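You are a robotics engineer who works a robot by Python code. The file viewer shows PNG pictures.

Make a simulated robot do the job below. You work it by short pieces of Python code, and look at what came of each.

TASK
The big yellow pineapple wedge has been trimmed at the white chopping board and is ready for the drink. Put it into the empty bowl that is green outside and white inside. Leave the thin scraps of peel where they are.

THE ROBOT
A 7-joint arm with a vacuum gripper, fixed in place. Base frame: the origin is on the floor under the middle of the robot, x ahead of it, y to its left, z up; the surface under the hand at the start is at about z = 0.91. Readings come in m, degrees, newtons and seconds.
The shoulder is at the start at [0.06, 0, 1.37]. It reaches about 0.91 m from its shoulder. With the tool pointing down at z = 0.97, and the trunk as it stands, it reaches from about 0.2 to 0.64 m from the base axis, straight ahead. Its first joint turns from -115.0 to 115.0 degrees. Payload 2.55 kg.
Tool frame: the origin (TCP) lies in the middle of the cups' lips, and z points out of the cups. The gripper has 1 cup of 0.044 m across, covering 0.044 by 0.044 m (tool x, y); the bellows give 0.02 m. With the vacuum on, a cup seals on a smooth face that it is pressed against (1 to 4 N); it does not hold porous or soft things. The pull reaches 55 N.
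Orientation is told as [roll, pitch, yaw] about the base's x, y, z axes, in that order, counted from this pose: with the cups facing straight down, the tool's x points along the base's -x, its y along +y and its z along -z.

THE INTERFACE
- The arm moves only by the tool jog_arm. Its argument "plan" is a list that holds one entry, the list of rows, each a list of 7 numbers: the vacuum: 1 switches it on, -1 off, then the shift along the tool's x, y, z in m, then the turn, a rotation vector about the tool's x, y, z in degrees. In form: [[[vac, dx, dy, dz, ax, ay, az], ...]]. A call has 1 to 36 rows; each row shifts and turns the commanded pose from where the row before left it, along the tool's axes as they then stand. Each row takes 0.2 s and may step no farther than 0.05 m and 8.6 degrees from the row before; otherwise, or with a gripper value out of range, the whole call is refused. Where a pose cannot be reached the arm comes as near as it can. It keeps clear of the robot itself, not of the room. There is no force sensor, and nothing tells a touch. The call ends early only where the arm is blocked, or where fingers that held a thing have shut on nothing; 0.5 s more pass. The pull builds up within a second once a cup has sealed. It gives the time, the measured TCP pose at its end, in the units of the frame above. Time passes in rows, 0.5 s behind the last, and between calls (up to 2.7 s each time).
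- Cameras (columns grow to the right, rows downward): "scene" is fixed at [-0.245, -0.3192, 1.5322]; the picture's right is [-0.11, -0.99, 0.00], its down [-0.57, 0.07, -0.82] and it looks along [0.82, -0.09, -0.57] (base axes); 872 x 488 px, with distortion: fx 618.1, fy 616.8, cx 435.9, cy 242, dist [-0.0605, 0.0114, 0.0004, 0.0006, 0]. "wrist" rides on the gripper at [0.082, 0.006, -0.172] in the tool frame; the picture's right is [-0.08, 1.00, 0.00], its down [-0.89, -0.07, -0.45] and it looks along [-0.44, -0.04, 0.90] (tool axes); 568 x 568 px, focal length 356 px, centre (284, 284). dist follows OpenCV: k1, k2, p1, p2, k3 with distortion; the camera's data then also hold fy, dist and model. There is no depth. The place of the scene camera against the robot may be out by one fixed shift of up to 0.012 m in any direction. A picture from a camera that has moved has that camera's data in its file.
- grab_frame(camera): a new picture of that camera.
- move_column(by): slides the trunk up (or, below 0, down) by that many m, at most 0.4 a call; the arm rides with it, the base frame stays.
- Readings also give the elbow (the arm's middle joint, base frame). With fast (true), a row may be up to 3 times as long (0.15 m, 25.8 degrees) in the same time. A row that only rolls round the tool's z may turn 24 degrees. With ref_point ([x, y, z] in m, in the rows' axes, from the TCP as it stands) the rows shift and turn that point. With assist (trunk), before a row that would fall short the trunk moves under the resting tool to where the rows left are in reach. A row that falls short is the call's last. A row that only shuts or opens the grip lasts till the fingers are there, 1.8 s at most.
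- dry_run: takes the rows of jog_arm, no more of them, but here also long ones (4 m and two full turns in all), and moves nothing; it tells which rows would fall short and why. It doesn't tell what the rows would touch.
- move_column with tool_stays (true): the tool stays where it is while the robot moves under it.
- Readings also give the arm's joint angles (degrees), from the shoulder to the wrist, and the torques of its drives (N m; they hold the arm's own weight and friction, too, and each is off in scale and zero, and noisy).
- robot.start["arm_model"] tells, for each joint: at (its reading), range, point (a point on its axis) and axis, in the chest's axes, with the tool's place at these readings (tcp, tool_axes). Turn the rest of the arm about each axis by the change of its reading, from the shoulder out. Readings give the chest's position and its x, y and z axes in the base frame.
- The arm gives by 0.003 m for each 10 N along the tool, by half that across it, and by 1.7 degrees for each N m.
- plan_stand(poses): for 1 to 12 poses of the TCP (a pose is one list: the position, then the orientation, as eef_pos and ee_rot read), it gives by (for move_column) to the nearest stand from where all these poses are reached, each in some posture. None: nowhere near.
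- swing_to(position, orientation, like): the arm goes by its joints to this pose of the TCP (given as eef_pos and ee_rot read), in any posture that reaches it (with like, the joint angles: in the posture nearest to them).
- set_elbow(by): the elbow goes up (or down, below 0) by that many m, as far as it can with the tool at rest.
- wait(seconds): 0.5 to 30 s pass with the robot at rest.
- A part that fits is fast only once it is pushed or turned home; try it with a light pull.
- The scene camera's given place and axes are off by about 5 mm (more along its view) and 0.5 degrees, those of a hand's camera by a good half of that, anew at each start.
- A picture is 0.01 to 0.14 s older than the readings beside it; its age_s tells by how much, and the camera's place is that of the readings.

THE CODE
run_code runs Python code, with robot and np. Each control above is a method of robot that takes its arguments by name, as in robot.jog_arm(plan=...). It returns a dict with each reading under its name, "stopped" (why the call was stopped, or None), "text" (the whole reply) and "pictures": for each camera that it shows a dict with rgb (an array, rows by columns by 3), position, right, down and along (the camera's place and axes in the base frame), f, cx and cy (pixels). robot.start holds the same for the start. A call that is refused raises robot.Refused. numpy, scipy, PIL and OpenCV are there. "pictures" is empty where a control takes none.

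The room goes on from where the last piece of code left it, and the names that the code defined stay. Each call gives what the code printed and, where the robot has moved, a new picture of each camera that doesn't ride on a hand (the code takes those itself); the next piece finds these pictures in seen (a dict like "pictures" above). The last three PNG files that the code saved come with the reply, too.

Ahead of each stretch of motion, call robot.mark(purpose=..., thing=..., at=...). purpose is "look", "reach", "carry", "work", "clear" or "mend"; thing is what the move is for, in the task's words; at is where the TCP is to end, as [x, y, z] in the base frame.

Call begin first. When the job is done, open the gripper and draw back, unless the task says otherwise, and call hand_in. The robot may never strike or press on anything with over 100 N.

Request:
begin()

```text
The code runs in /workdir/runs/start0.
t: 0.0
eef_pos: [0.272, -0.2906, 1.2369]
ee_rot: [-0.1, 0.0, 0.0]
joint angles: [54.0, 9.0, 0.3, 117.8, 0.0, 52.9, -54.0]
joint torques: [-0.2, -9.68, -7.46, -5.47, 0.0, 0.02, 0.0]
elbow: [0.1118, -0.0697, 1.6746]
trunk travel left (down, up): [-0.922, 0.068]
chest position: [0.0006, -0.0006, 1.37]
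chest axes: [[1.0, 0.0002, 0.0], [-0.0002, 1.0, -0.0001], [0.0, 0.0001, 1.0]]
at 0 s; pictures: scene
```

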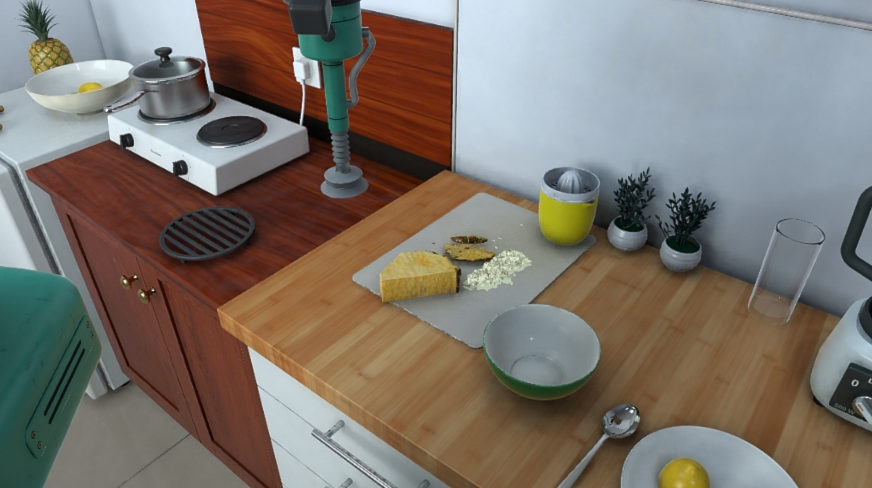

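```python
from PIL import Image
import cv2
print(robot.start.keys())
print(robot.start['arm_model'])
s=robot.grab_frame(camera='scene'); w=robot.grab_frame(camera='wrist')
S=s['pictures']['scene']; W=w['pictures']['wrist']
for P in (S,W): print({k:v for k,v in P.items() if k!='rgb'})
Image.fromarray(S['rgb']).crop((330,170,640,420)).resize((1240,1000),Image.LANCZOS).save('s.png')
Image.fromarray(W['rgb']).resize((1136,1136),Image.LANCZOS).save('w.png')
```

```text
dict_keys(['stopped', 'text', 't', 'eef_pos', 'ee_rot', 'joint angles', 'joint torques', 'elbow', 'trunk travel left (down, up)', 'chest position', 'chest axes', 'pictures', 'arm_model'])
{'at': [54.04, 9.04, 0.35, 117.76, 0.0, 52.86, -54.05], 'range': [[-112.0, 112.0], [-18.0, 155.0], [-26.0, 95.0], [2.0, 147.0], [-164.0, 164.0], [-115.0, 55.0], [-172.0, 172.0]], 'point': [[0.06, -0.0002, -0.0998], [0.06, -0.0002, 0.0002], [0.0745, -0.0201, 0.1551], [0.1102, -0.0694, 0.3041], [0.1703, -0.1522, 0.2715], [0.2709, -0.2909, 0.1416], [0.2709, -0.2909, 0.0716]], 'axis': [[0.0, 0.0001, -1.0], [0.8095, 0.5872, 0.0001], [0.8095, 0.5872, 0.0001], [0.8095, 0.5872, 0.0001], [0.4681, -0.6452, -0.6038], [0.8094, 0.5872, 0.0], [-0.0001, 0.0001, -1.0]], 'slides': [False, False, False, False, False, False, False], 'tcp': [0.2709, -0.2909, -0.1314], 'tool_axes': [[-1.0, -0.0001, 0.0001], [-0.0001, 1.0, 0.0001], [-0.0001, 0.0001, -1.0]]}
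{'position': array([-0.245 , -0.3192,  1.5322]), 'right': array([-0.1144, -0.9934,  0.    ]), 'down': array([-0.5659,  0.0652, -0.8219]), 'along': array([ 0.8165, -0.094 , -0.5696]), 'f': 618.1, 'cx': 435.9, 'cy': 242.0, 'fy': 616.8, 'dist': array([-0.0605,  0.0114,  0.0004,  0.0006,  0.    ]), 'model': 'radial', 'age_s': 0.028}
{'position': array([ 0.188 , -0.2844,  1.4104]), 'right': array([ 8.020e-02,  9.968e-01, -2.000e-04]), 'down': array([ 0.8928, -0.0717,  0.4447]), 'along': array([ 0.4433, -0.0359, -0.8957]), 'f': 356.5, 'cx': 284.0, 'cy': 284.0, 'age_s': 0.044}
at 0 s; pictures: s.png, w.png
```

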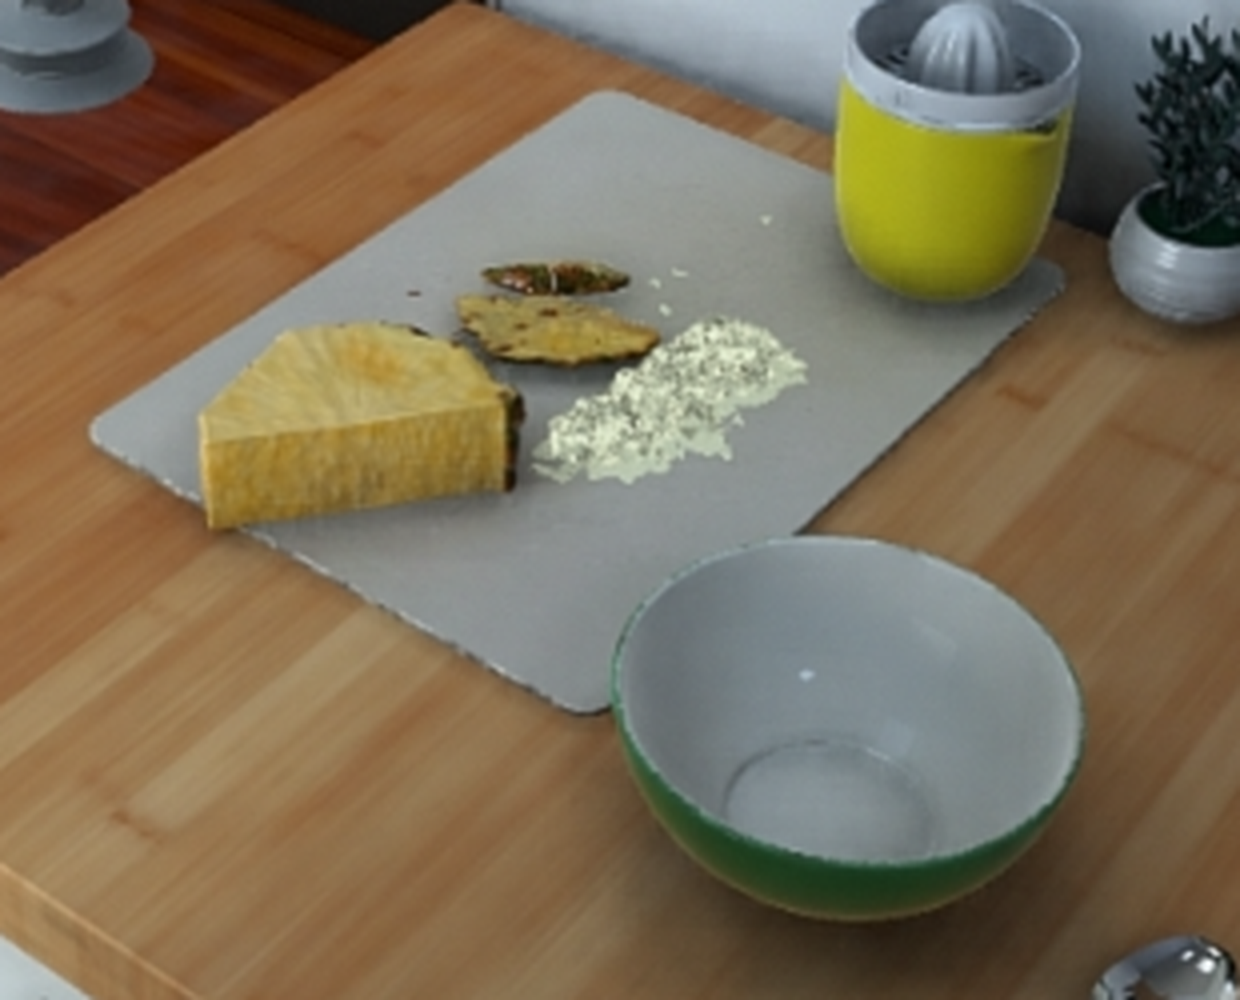

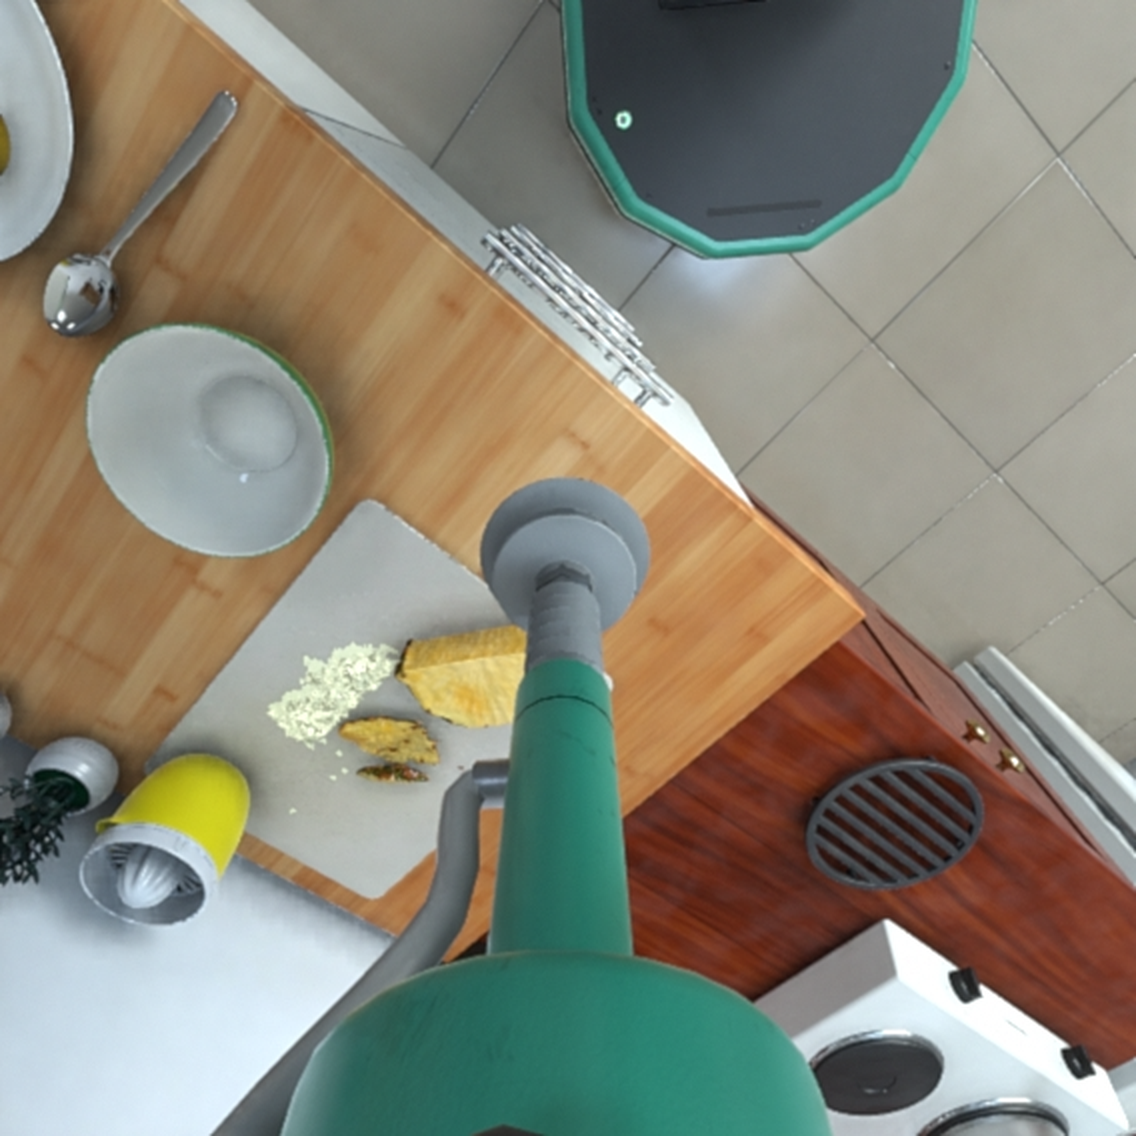

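```python
def ray(P,u,v):
    if 'dist' in P:
        K=np.array([[P['f'],0,P['cx']],[0,P['fy'],P['cy']],[0,0,1]])
        x,y=cv2.undistortPoints(np.array([[[u,v]]],float),K,np.array(P['dist']))[0,0]
    else: x,y=(u-P['cx'])/P['f'],(v-P['cy'])/P['f']
    d=P['along']+x*P['right']+y*P['down']
    return np.array(P['position']),d/np.linalg.norm(d)
def onz(P,u,v,z):
    o,d=ray(P,u,v); return o+d*(z-o[2])/d[2]
def proj(P,X):
    X=np.atleast_2d(X)-P['position']
    x=X@P['right']/(X@P['along']); y=X@P['down']/(X@P['along'])
    if 'dist' in P:
        k1,k2,p1,p2,k3=P['dist']; r=x*x+y*y; g=1+k1*r+k2*r*r+k3*r**3
        x,y=x*g+2*p1*x*y+p2*(r+2*x*x), y*g+p1*(r+2*y*y)+2*p2*x*y
    return np.c_[P['cx']+P['f']*x,P['cy']+P.get('fy',P['f'])*y]
def tri(*obs):
    A=np.zeros((3,3));b=np.zeros(3);R=[ray(*o) for o in obs]
    for o,d in R:
        M=np.eye(3)-np.outer(d,d);A+=M;b+=M@o
    X=np.linalg.solve(A,b)
    return X,[float(np.linalg.norm(np.cross(X-o,d))) for o,d in R]
def crop(P,box,k,name):
    Image.fromarray(P['rgb']).crop(box).resize(((box[2]-box[0])*k,(box[3]-box[1])*k),Image.BICUBIC).save(name)
crop(S,(370,225,500,315),10,'s.png')
crop(W,(160,295,290,405),10,'w.png')
np.set_printoptions(precision=4,suppress=True)
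print('counter corner',tri((S,218,309),(W,432,307)))
print('board corner',tri((S,330+585/4,170+712/4),(W,371/2,499/2)))
print('board far corner',tri((S,330+610/4,170+90/4),(W,373/2,898/2)))
print('crumb',tri((S,330+766/4,170+219/4),(W,293/2,811/2)))
print('crumb',tri((S,330+414/4,170+293/4),(W,461/2,767/2)))
print(proj(S,robot.start['eef_pos']),proj(W,robot.start['eef_pos']))
```

```text
counter corner (array([ 0.4878, -0.0743,  0.924 ]), [0.0006787140111564431, 0.0006787140111565122])
board corner (array([ 0.3616, -0.4436,  0.9252]), [0.0017567646139885682, 0.0017567646139885799])
board far corner (array([ 0.7712, -0.5248,  0.9305]), [0.002585067821831792, 0.0025850678218314748])
crumb (array([ 0.6539, -0.5749,  0.9286]), [0.002219926545423688, 0.0022199265454237566])
crumb (array([ 0.6091, -0.4125,  0.9335]), [0.0010745893166566052, 0.0010745893166566503])
[[343.9995 191.7271]] [[285.0931 280.8286]]
at 0 s; pictures: s.png, w.png
```

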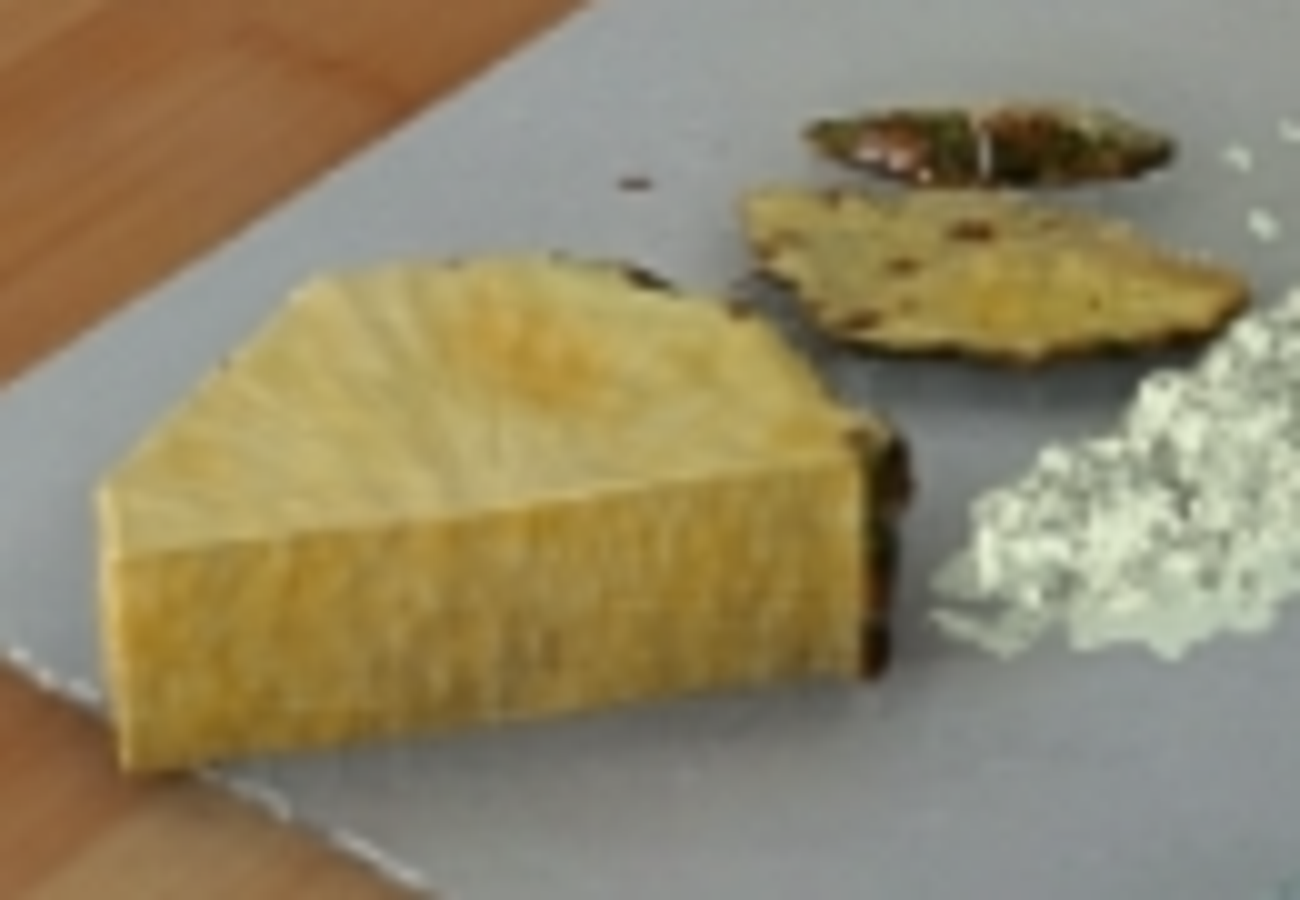

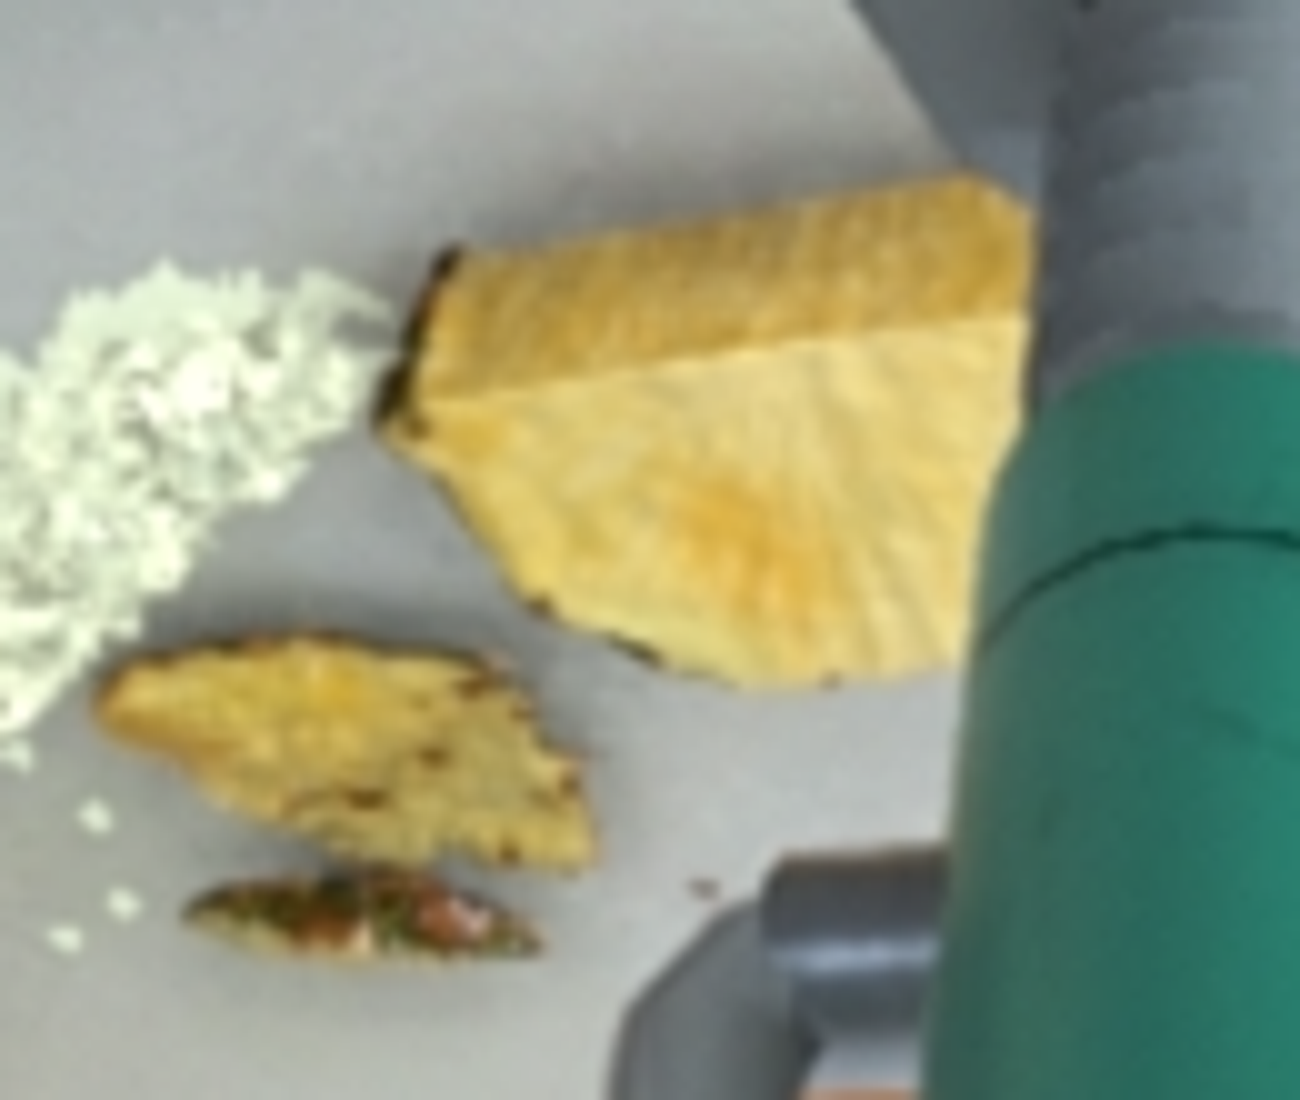

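```python
sc=lambda U,V:(S,370+U/10,225+V/10)
wc=lambda U,V:(W,160+U/10,295+V/10)
for n,a,b in [('top right',(858,457),(420,400)),('bot right',(862,678),(463,252)),('bot left',(128,772),(968,175)),('spot',(740,312),(541,605)),('spot2',(645,277),(635,652)),('spot3',(452,262),(830,682)),('orange',(530,350),(750,545)),('peelspot',(970,230),(365,798)),('crumb',(634,183),(704,886))]:
    print(n,tri(sc(*a),wc(*b)))
out=[(122,557),(858,457),(900,440),(835,405),(750,308),(640,268),(510,255),(320,278),(100,490)]
poly=np.array([onz(*sc(*p),0.965) for p in out]);print(poly)
crop(S,(470,290,615,410),8,'s.png')
crop(W,(30,150,180,290),8,'w.png')
```

```text
top right (array([ 0.4808, -0.4315,  0.9705]), [0.0013924120930681857, 0.0013924120930681795])
bot right (array([ 0.482 , -0.4334,  0.9269]), [0.0009579274265294121, 0.000957927426529542])
bot left (array([ 0.4575, -0.3343,  0.9461]), [0.013909051328541866, 0.013909051328541727])
spot (array([ 0.5186, -0.419 ,  0.9714]), [0.0007982575616143605, 0.0007982575616144787])
spot2 (array([ 0.5271, -0.4054,  0.9732]), [0.0006129414148850928, 0.0006129414148848515])
spot3 (array([ 0.5357, -0.3763,  0.9725]), [0.0004098187012838006, 0.00040981870128368254])
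orange (array([ 0.5074, -0.3851,  0.9751]), [0.0011445064339449798, 0.0011445064339449871])
peelspot (array([ 0.5805, -0.4653,  0.9394]), [0.0010163131723959348, 0.0010163131723959847])
crumb (array([ 0.6094, -0.4125,  0.9334]), [0.0008684654066904266, 0.0008684654066902588])
[[ 0.4772 -0.3224  0.965 ]
 [ 0.4889 -0.4339  0.965 ]
 [ 0.4924 -0.4408  0.965 ]
 [ 0.5023 -0.4323  0.965 ]
 [ 0.5288 -0.4226  0.965 ]
 [ 0.5414 -0.4067  0.965 ]
 [ 0.5473 -0.3867  0.965 ]
 [ 0.5445 -0.3565  0.965 ]
 [ 0.4938 -0.3199  0.965 ]]
at 0 s; pictures: s.png, w.png
```

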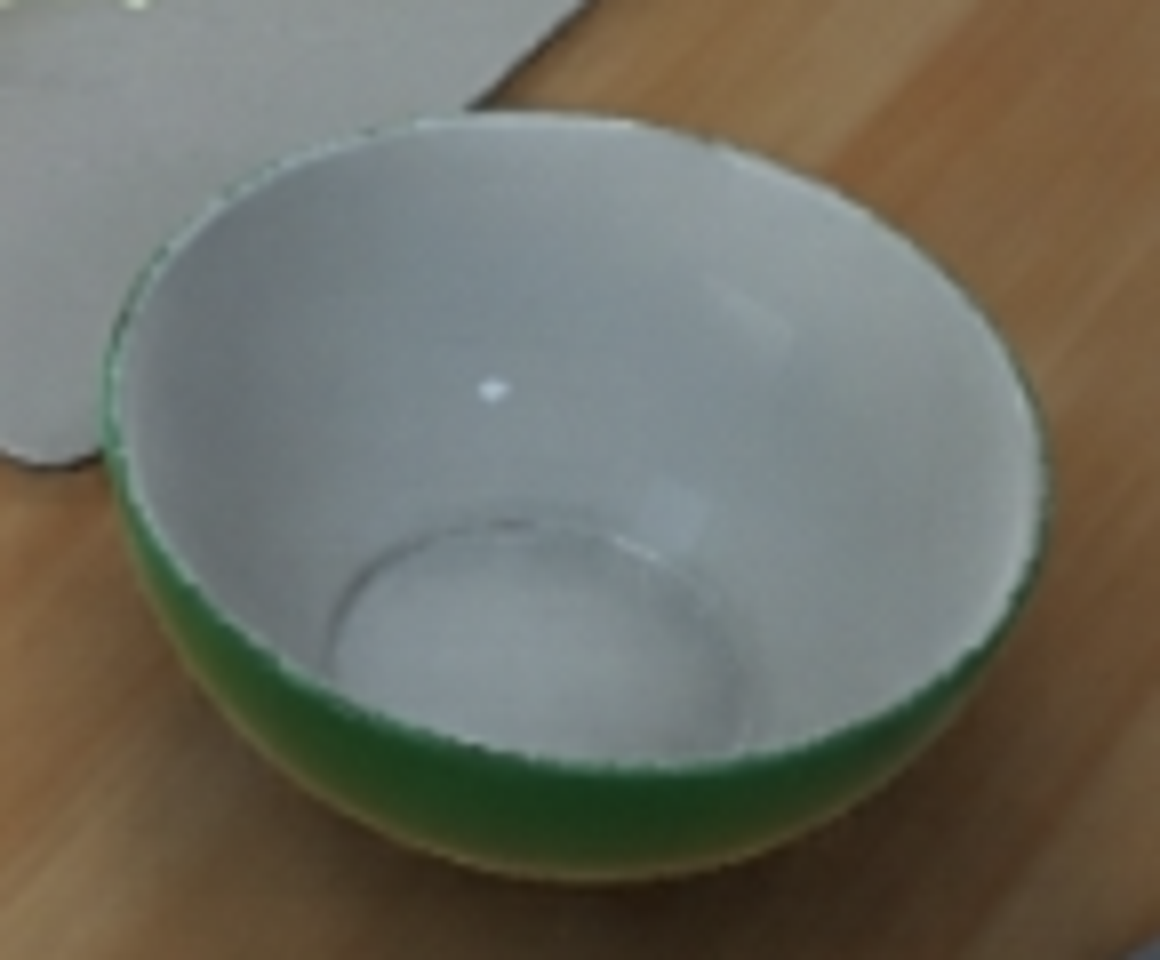

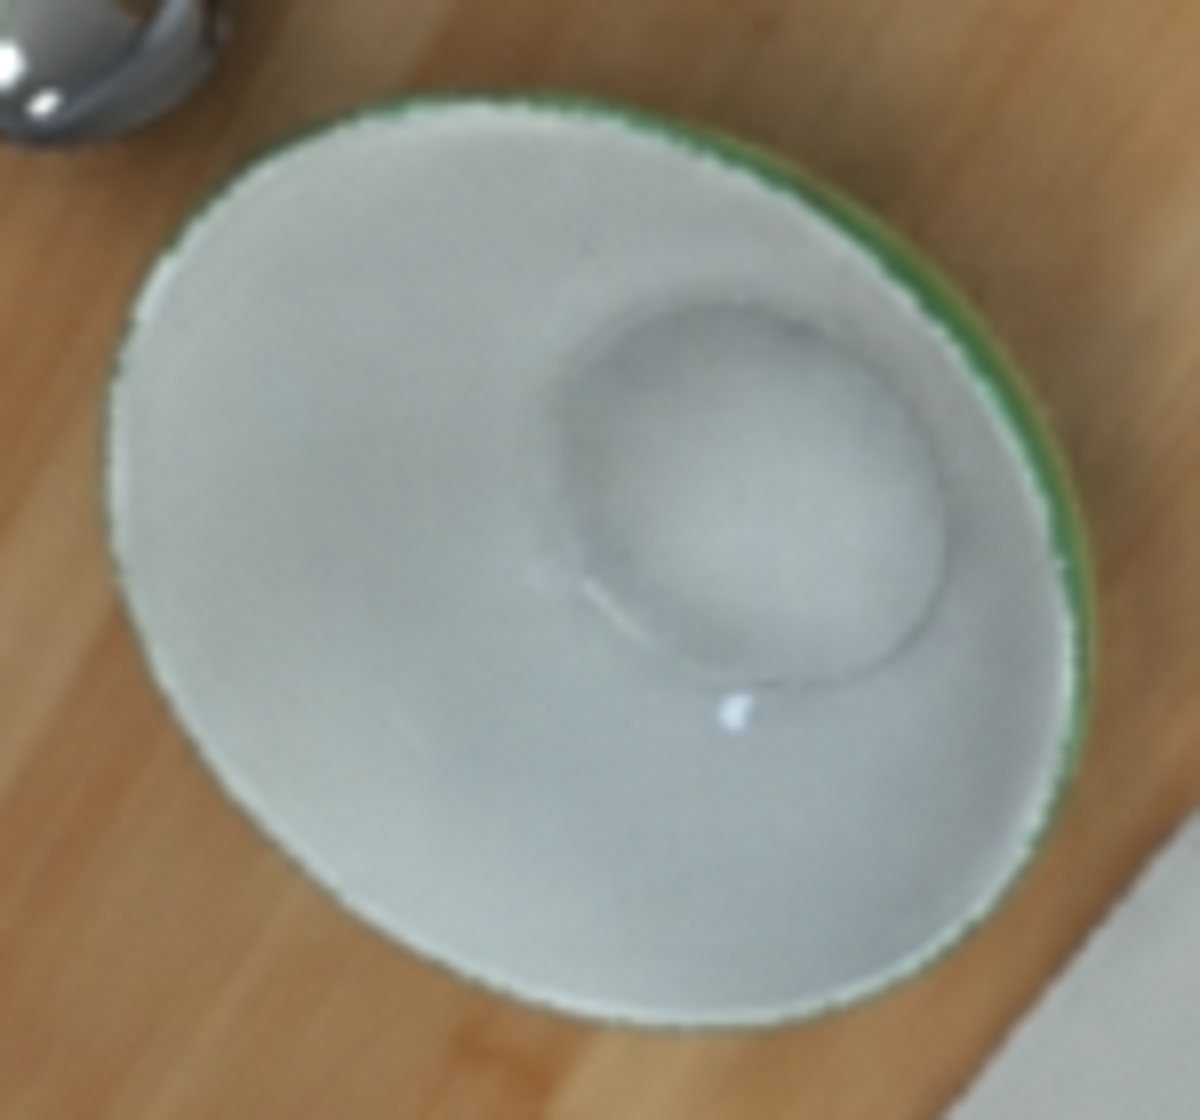

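```python
from scipy.optimize import least_squares
from scipy.spatial.transform import Rotation as Rot
rimS=[(110,400),(150,270),(250,185),(400,125),(560,112),(720,145),(880,218),(1000,340),(1047,480),(1010,610),(900,712),(780,760),(650,773),(480,752),(300,680),(180,575)]
rimW=[(105,460),(135,320),(230,185),(370,113),(500,100),(650,125),(800,200),(950,335),(1045,510),(1078,680),(1040,840),(920,970),(720,1028),(520,1000),(340,905),(180,730)]
flS=[(330,650),(370,575),(440,533),(520,523),(620,540),(700,595),(745,690)]
flW=[(560,430),(620,335),(730,300),(850,350),(930,460),(945,560),(890,660),(780,686),(660,650),(585,575)]
def fitc(obs,x0):
    f=lambda p:[np.linalg.norm(onz(P,u,v,p[2])[:2]-p[:2])-p[3] for P,u,v in obs]
    r=least_squares(f,x0);return r.x,np.std(r.fun)
oR=[(S,470+u/8,290+v/8) for u,v in rimS]+[(W,30+u/8,150+v/8) for u,v in rimW]
oF=[(S,470+u/8,290+v/8) for u,v in flS]+[(W,30+u/8,150+v/8) for u,v in flW]
print(fitc(oR,[.3,-.5,1,.08]),fitc(oF,[.3,-.5,.93,.03]))
poly=np.array([onz(*sc(*p),0.972) for p in out]);print(poly)
p32=(poly[:,:2]*1000).astype(np.float32)
m=cv2.moments(p32);print(m['m10']/m['m00'],m['m01']/m['m00'],cv2.minEnclosingCircle(p32))
print(robot.plan_stand(poses=[[.5,-.377,.95,0,0,0],[.5,-.377,1.08,0,0,0],[.29,-.52,1.1,0,0,0],[.29,-.52,.97,0,0,0]])['text'])
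print(robot.dry_run(plan=[[[-1,-.228,-.087,.17,0,0,0],[-1,0,0,.115,0,0,0],[-1,0,0,-.13,0,0,0],[-1,.21,-.14,0,0,0,0],[-1,0,0,.11,0,0,0]]])['text'])
```

```text
(array([ 0.2996, -0.5147,  0.988 ,  0.073 ]), np.float64(0.0010536205472025538)) (array([ 0.2998, -0.514 ,  0.9311,  0.0336]), np.float64(0.0011577654312787864))
[[ 0.4682 -0.3224  0.972 ]
 [ 0.4798 -0.4325  0.972 ]
 [ 0.4833 -0.4393  0.972 ]
 [ 0.493  -0.4309  0.972 ]
 [ 0.5192 -0.4213  0.972 ]
 [ 0.5317 -0.4056  0.972 ]
 [ 0.5375 -0.3859  0.972 ]
 [ 0.5347 -0.356   0.972 ]
 [ 0.4847 -0.3198  0.972 ]]
500.63502714458474 -377.50963817327386 ((483.96307373046875, -379.59539794921875), 59.75717544555664)
by: None
would fall short: row 3, 4 (row 3: joint 3, 6 at its end (1 is at the shoulder); short by 0.023 m and 0.0 degrees; another posture of the arm reaches the last pose; with assist the robot looks for a place from which the rows are in reach)
at 0 s; pictures: scene
```

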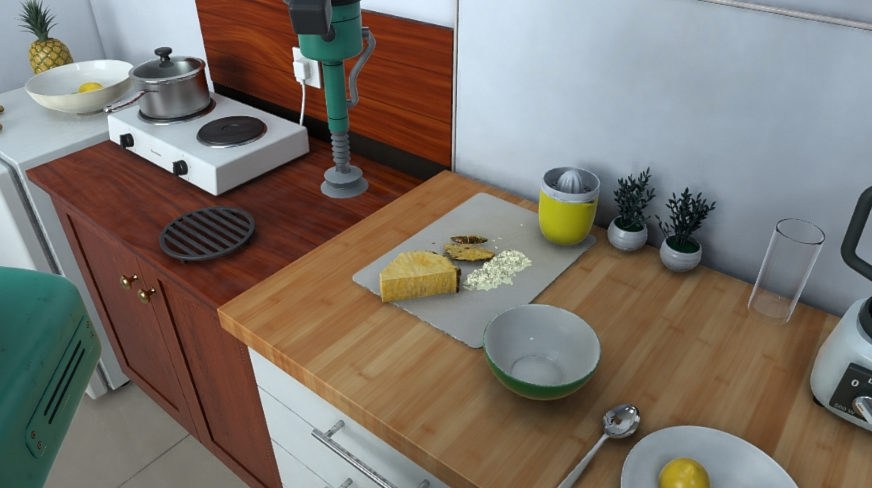

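```python
p0=np.array(robot.start['eef_pos'])
def rel(pts,p=None,vac=-1):
    p=p0.copy() if p is None else np.array(p); rows=[]
    for q in pts:
        d=np.array(q)-p; rows.append([vac,-float(d[0]),float(d[1]),-float(d[2]),0,0,0]); p=np.array(q)
    return rows
for xy in [(.5,-.377),(.512,-.381),(.3,-.52),(.32,-.52)]:
    for z in (.94,.97,1.0,1.03,1.05,1.07):
        print(xy,z,robot.plan_stand(poses=[[*xy,z,0,0,0]])['text'],'|',robot.dry_run(plan=[rel([[*xy,z]])])['text'][:150])
crop(S,(305,140,385,210),12,'s.png')
crop(W,(230,225,340,335),9,'w.png')
```

```text
(0.5, -0.377) 0.94 by: -0.1 | every row is in reach
(0.5, -0.377) 0.97 by: 0.0 | every row is in reach
(0.5, -0.377) 1.0 by: 0.0 | every row is in reach
(0.5, -0.377) 1.03 by: 0.0 | every row is in reach
(0.5, -0.377) 1.05 by: 0.0 | every row is in reach
(0.5, -0.377) 1.07 by: None | every row is in reach
(0.512, -0.381) 0.94 by: None | every row is in reach
(0.512, -0.381) 0.97 by: None | every row is in reach
(0.512, -0.381) 1.0 by: 0.0 | every row is in reach
(0.512, -0.381) 1.03 by: None | every row is in reach
(0.512, -0.381) 1.05 by: None | would fall short: row 1 (row 1: joint 6 at its end (1 is at the shoulder); short by 0.018 m and 0.0 degrees; the last pose is in reach with the trunk 
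(0.512, -0.381) 1.07 by: None | would fall short: row 1 (row 1: joint 3, 6 at its end (1 is at the shoulder); short by 0.023 m and 1.0 degrees; no clear posture reaches the last pose
(0.3, -0.52) 0.94 by: -0.1 | every row is in reach
(0.3, -0.52) 0.97 by: -0.1 | every row is in reach
(0.3, -0.52) 1.0 by: 0.0 | every row is in reach
(0.3, -0.52) 1.03 by: 0.0 | every row is in reach
(0.3, -0.52) 1.05 by: 0.0 | every row is in reach
(0.3, -0.52) 1.07 by: 0.0 | every row is in reach
(0.32, -0.52) 0.94 by: -0.1 | every row is in reach
(0.32, -0.52) 0.97 by: 0.0 | every row is in reach
(0.32, -0.52) 1.0 by: 0.0 | every row is in reach
(0.32, -0.52) 1.03 by: 0.0 | every row is in reach
(0.32, -0.52) 1.05 by: 0.0 | every row is in reach
(0.32, -0.52) 1.07 by: None | every row is in reach
at 0 s; pictures: scene, s.png, w.png
```

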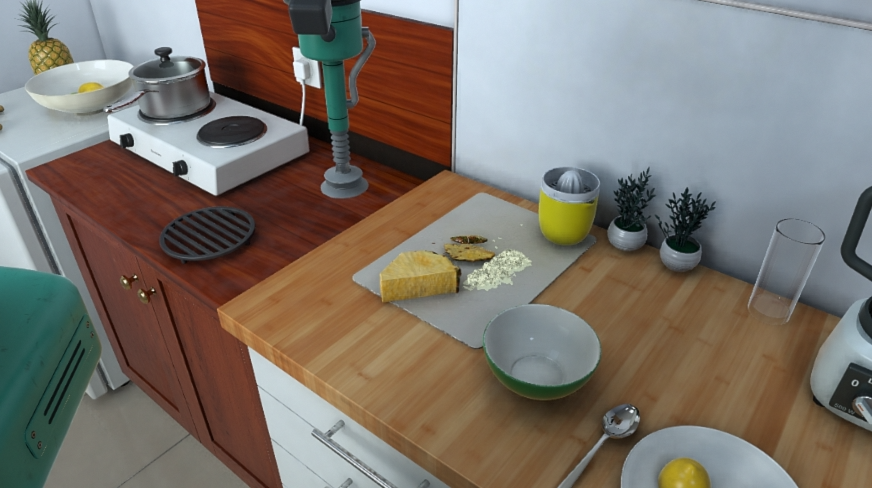

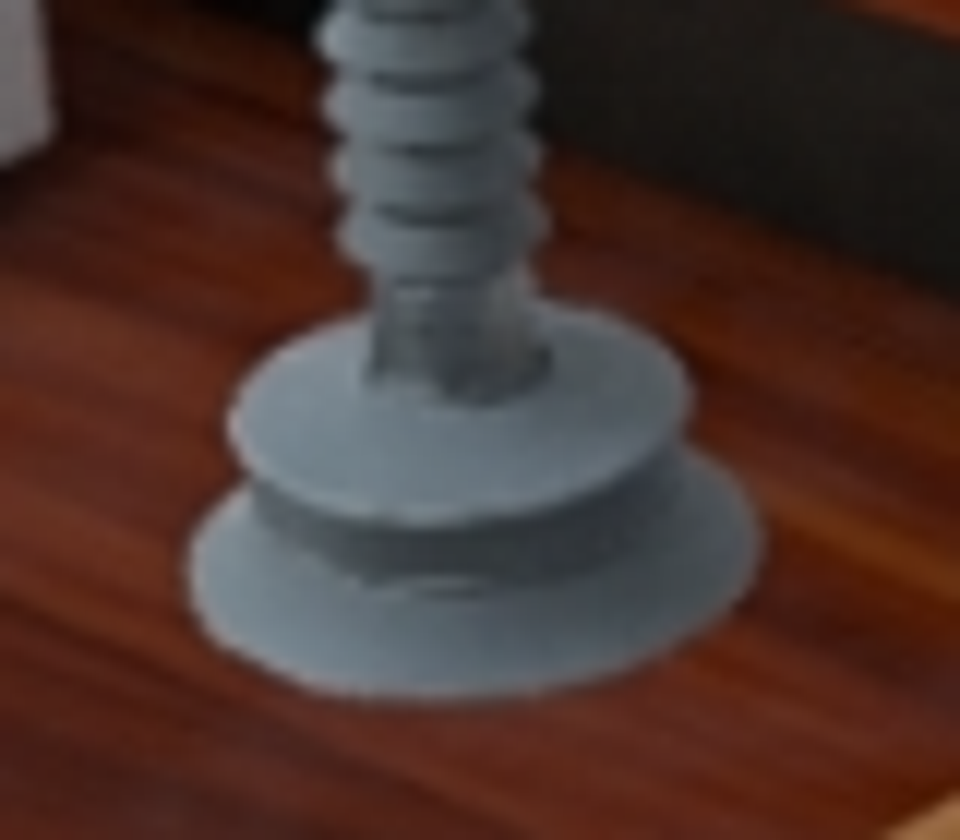

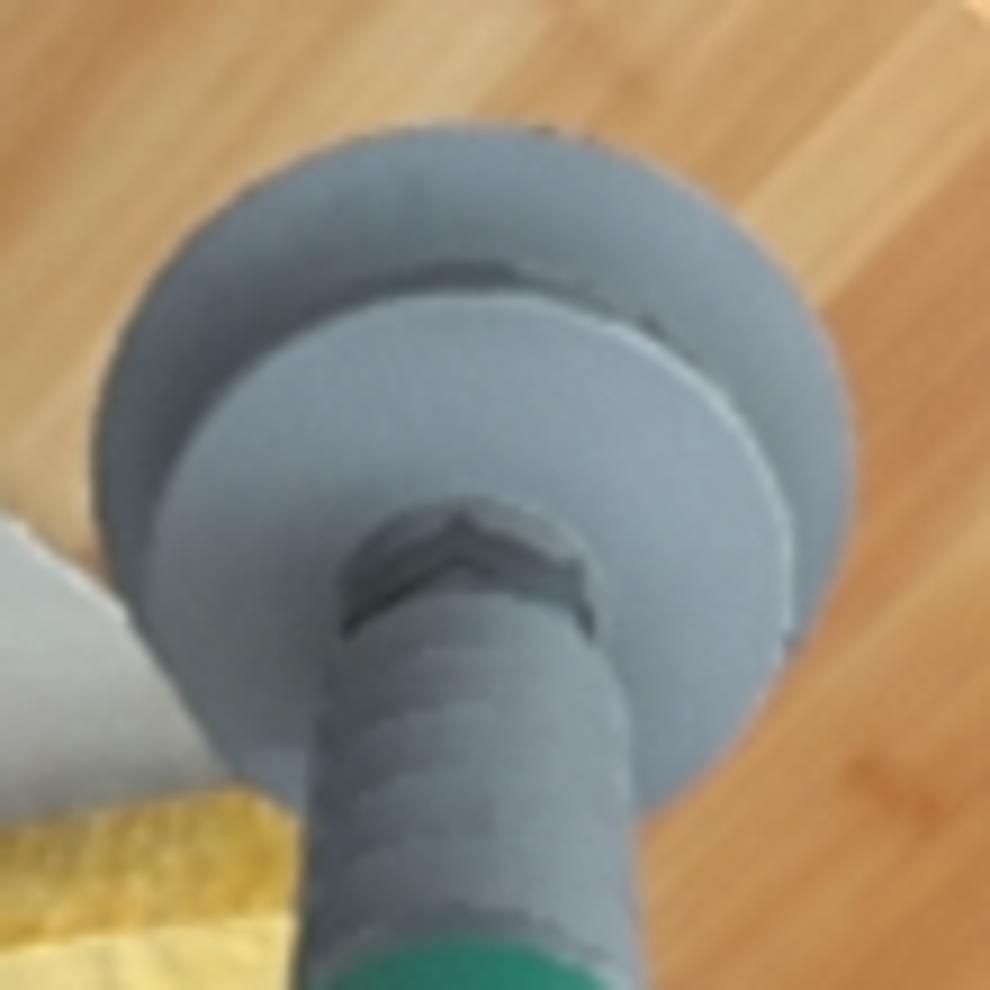

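```python
def bez(ctrl,n):
    ctrl=np.array(ctrl,float); t=np.linspace(0,1,400)[:,None]
    pts=[np.repeat(c[None],400,0) for c in ctrl]
    while len(pts)>1: pts=[(1-t)*a+t*b for a,b in zip(pts,pts[1:])]
    c=pts[0]; s=np.r_[0,np.cumsum(np.linalg.norm(np.diff(c,axis=0),axis=1))]
    u=np.arange(1,n+1)/n; u=u*u*(3-2*u)
    return np.c_[[np.interp(u*s[-1],s,c[:,i]) for i in range(3)]].T
goal=np.array([.498,-.377,1.025])
pts=bez([p0,[.44,-.356,1.13],goal],12)
rows=rel(pts); print(max(np.linalg.norm(r[1:4]) for r in rows))
d=robot.dry_run(plan=[rows])['text'];print(d)
if 'every row' in d:
    robot.mark(purpose='reach',thing='big yellow pineapple wedge',at=[.501,-.378,.96])
    r=robot.jog_arm(plan=[rows]);print(r['text']); cmd=goal.copy()
    W2=robot.grab_frame(camera='wrist')['pictures']['wrist']
    S2=robot.grab_frame(camera='scene')['pictures']['scene']; r2=r
    print({k:v for k,v in W2.items() if k!='rgb'})
    crop(W2,(0,0,568,568),2,'w.png'); crop(W2,(170,150,400,340),6,'w2.png'); crop(S2,(370,200,500,315),10,'s.png')
```

```text
0.040219545181789614
every row is in reach
t: 3.6
eef_pos: [0.4964, -0.3751, 1.0265]
ee_rot: [-0.1, 0.1, 0.0]
joint angles: [40.8, 66.4, -0.6, 61.7, 0.0, 52.5, -40.8]
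joint torques: [0.3, -20.52, -11.67, -5.71, 0.02, 0.14, -0.06]
elbow: [0.2896, -0.1995, 1.462]
joints allow a turn about the tool's z of: [210.0, -130.0]
trunk travel left (down, up): [-0.922, 0.068]
chest position: [0.0016, -0.0007, 1.3699]
chest axes: [[1.0, 0.0, -0.0011], [0.0, 1.0, 0.0005], [0.0011, -0.0005, 1.0]]
{'position': array([ 0.414 , -0.3679,  1.1975]), 'right': array([0.0796, 0.9968, 0.0003]), 'down': array([ 0.8924, -0.0714,  0.4458]), 'along': array([ 0.4443, -0.0353, -0.8952]), 'f': 356.5, 'cx': 284.0, 'cy': 284.0, 'age_s': 0.044}
at 4 s; pictures: scene, w.png, w2.png, s.png
```

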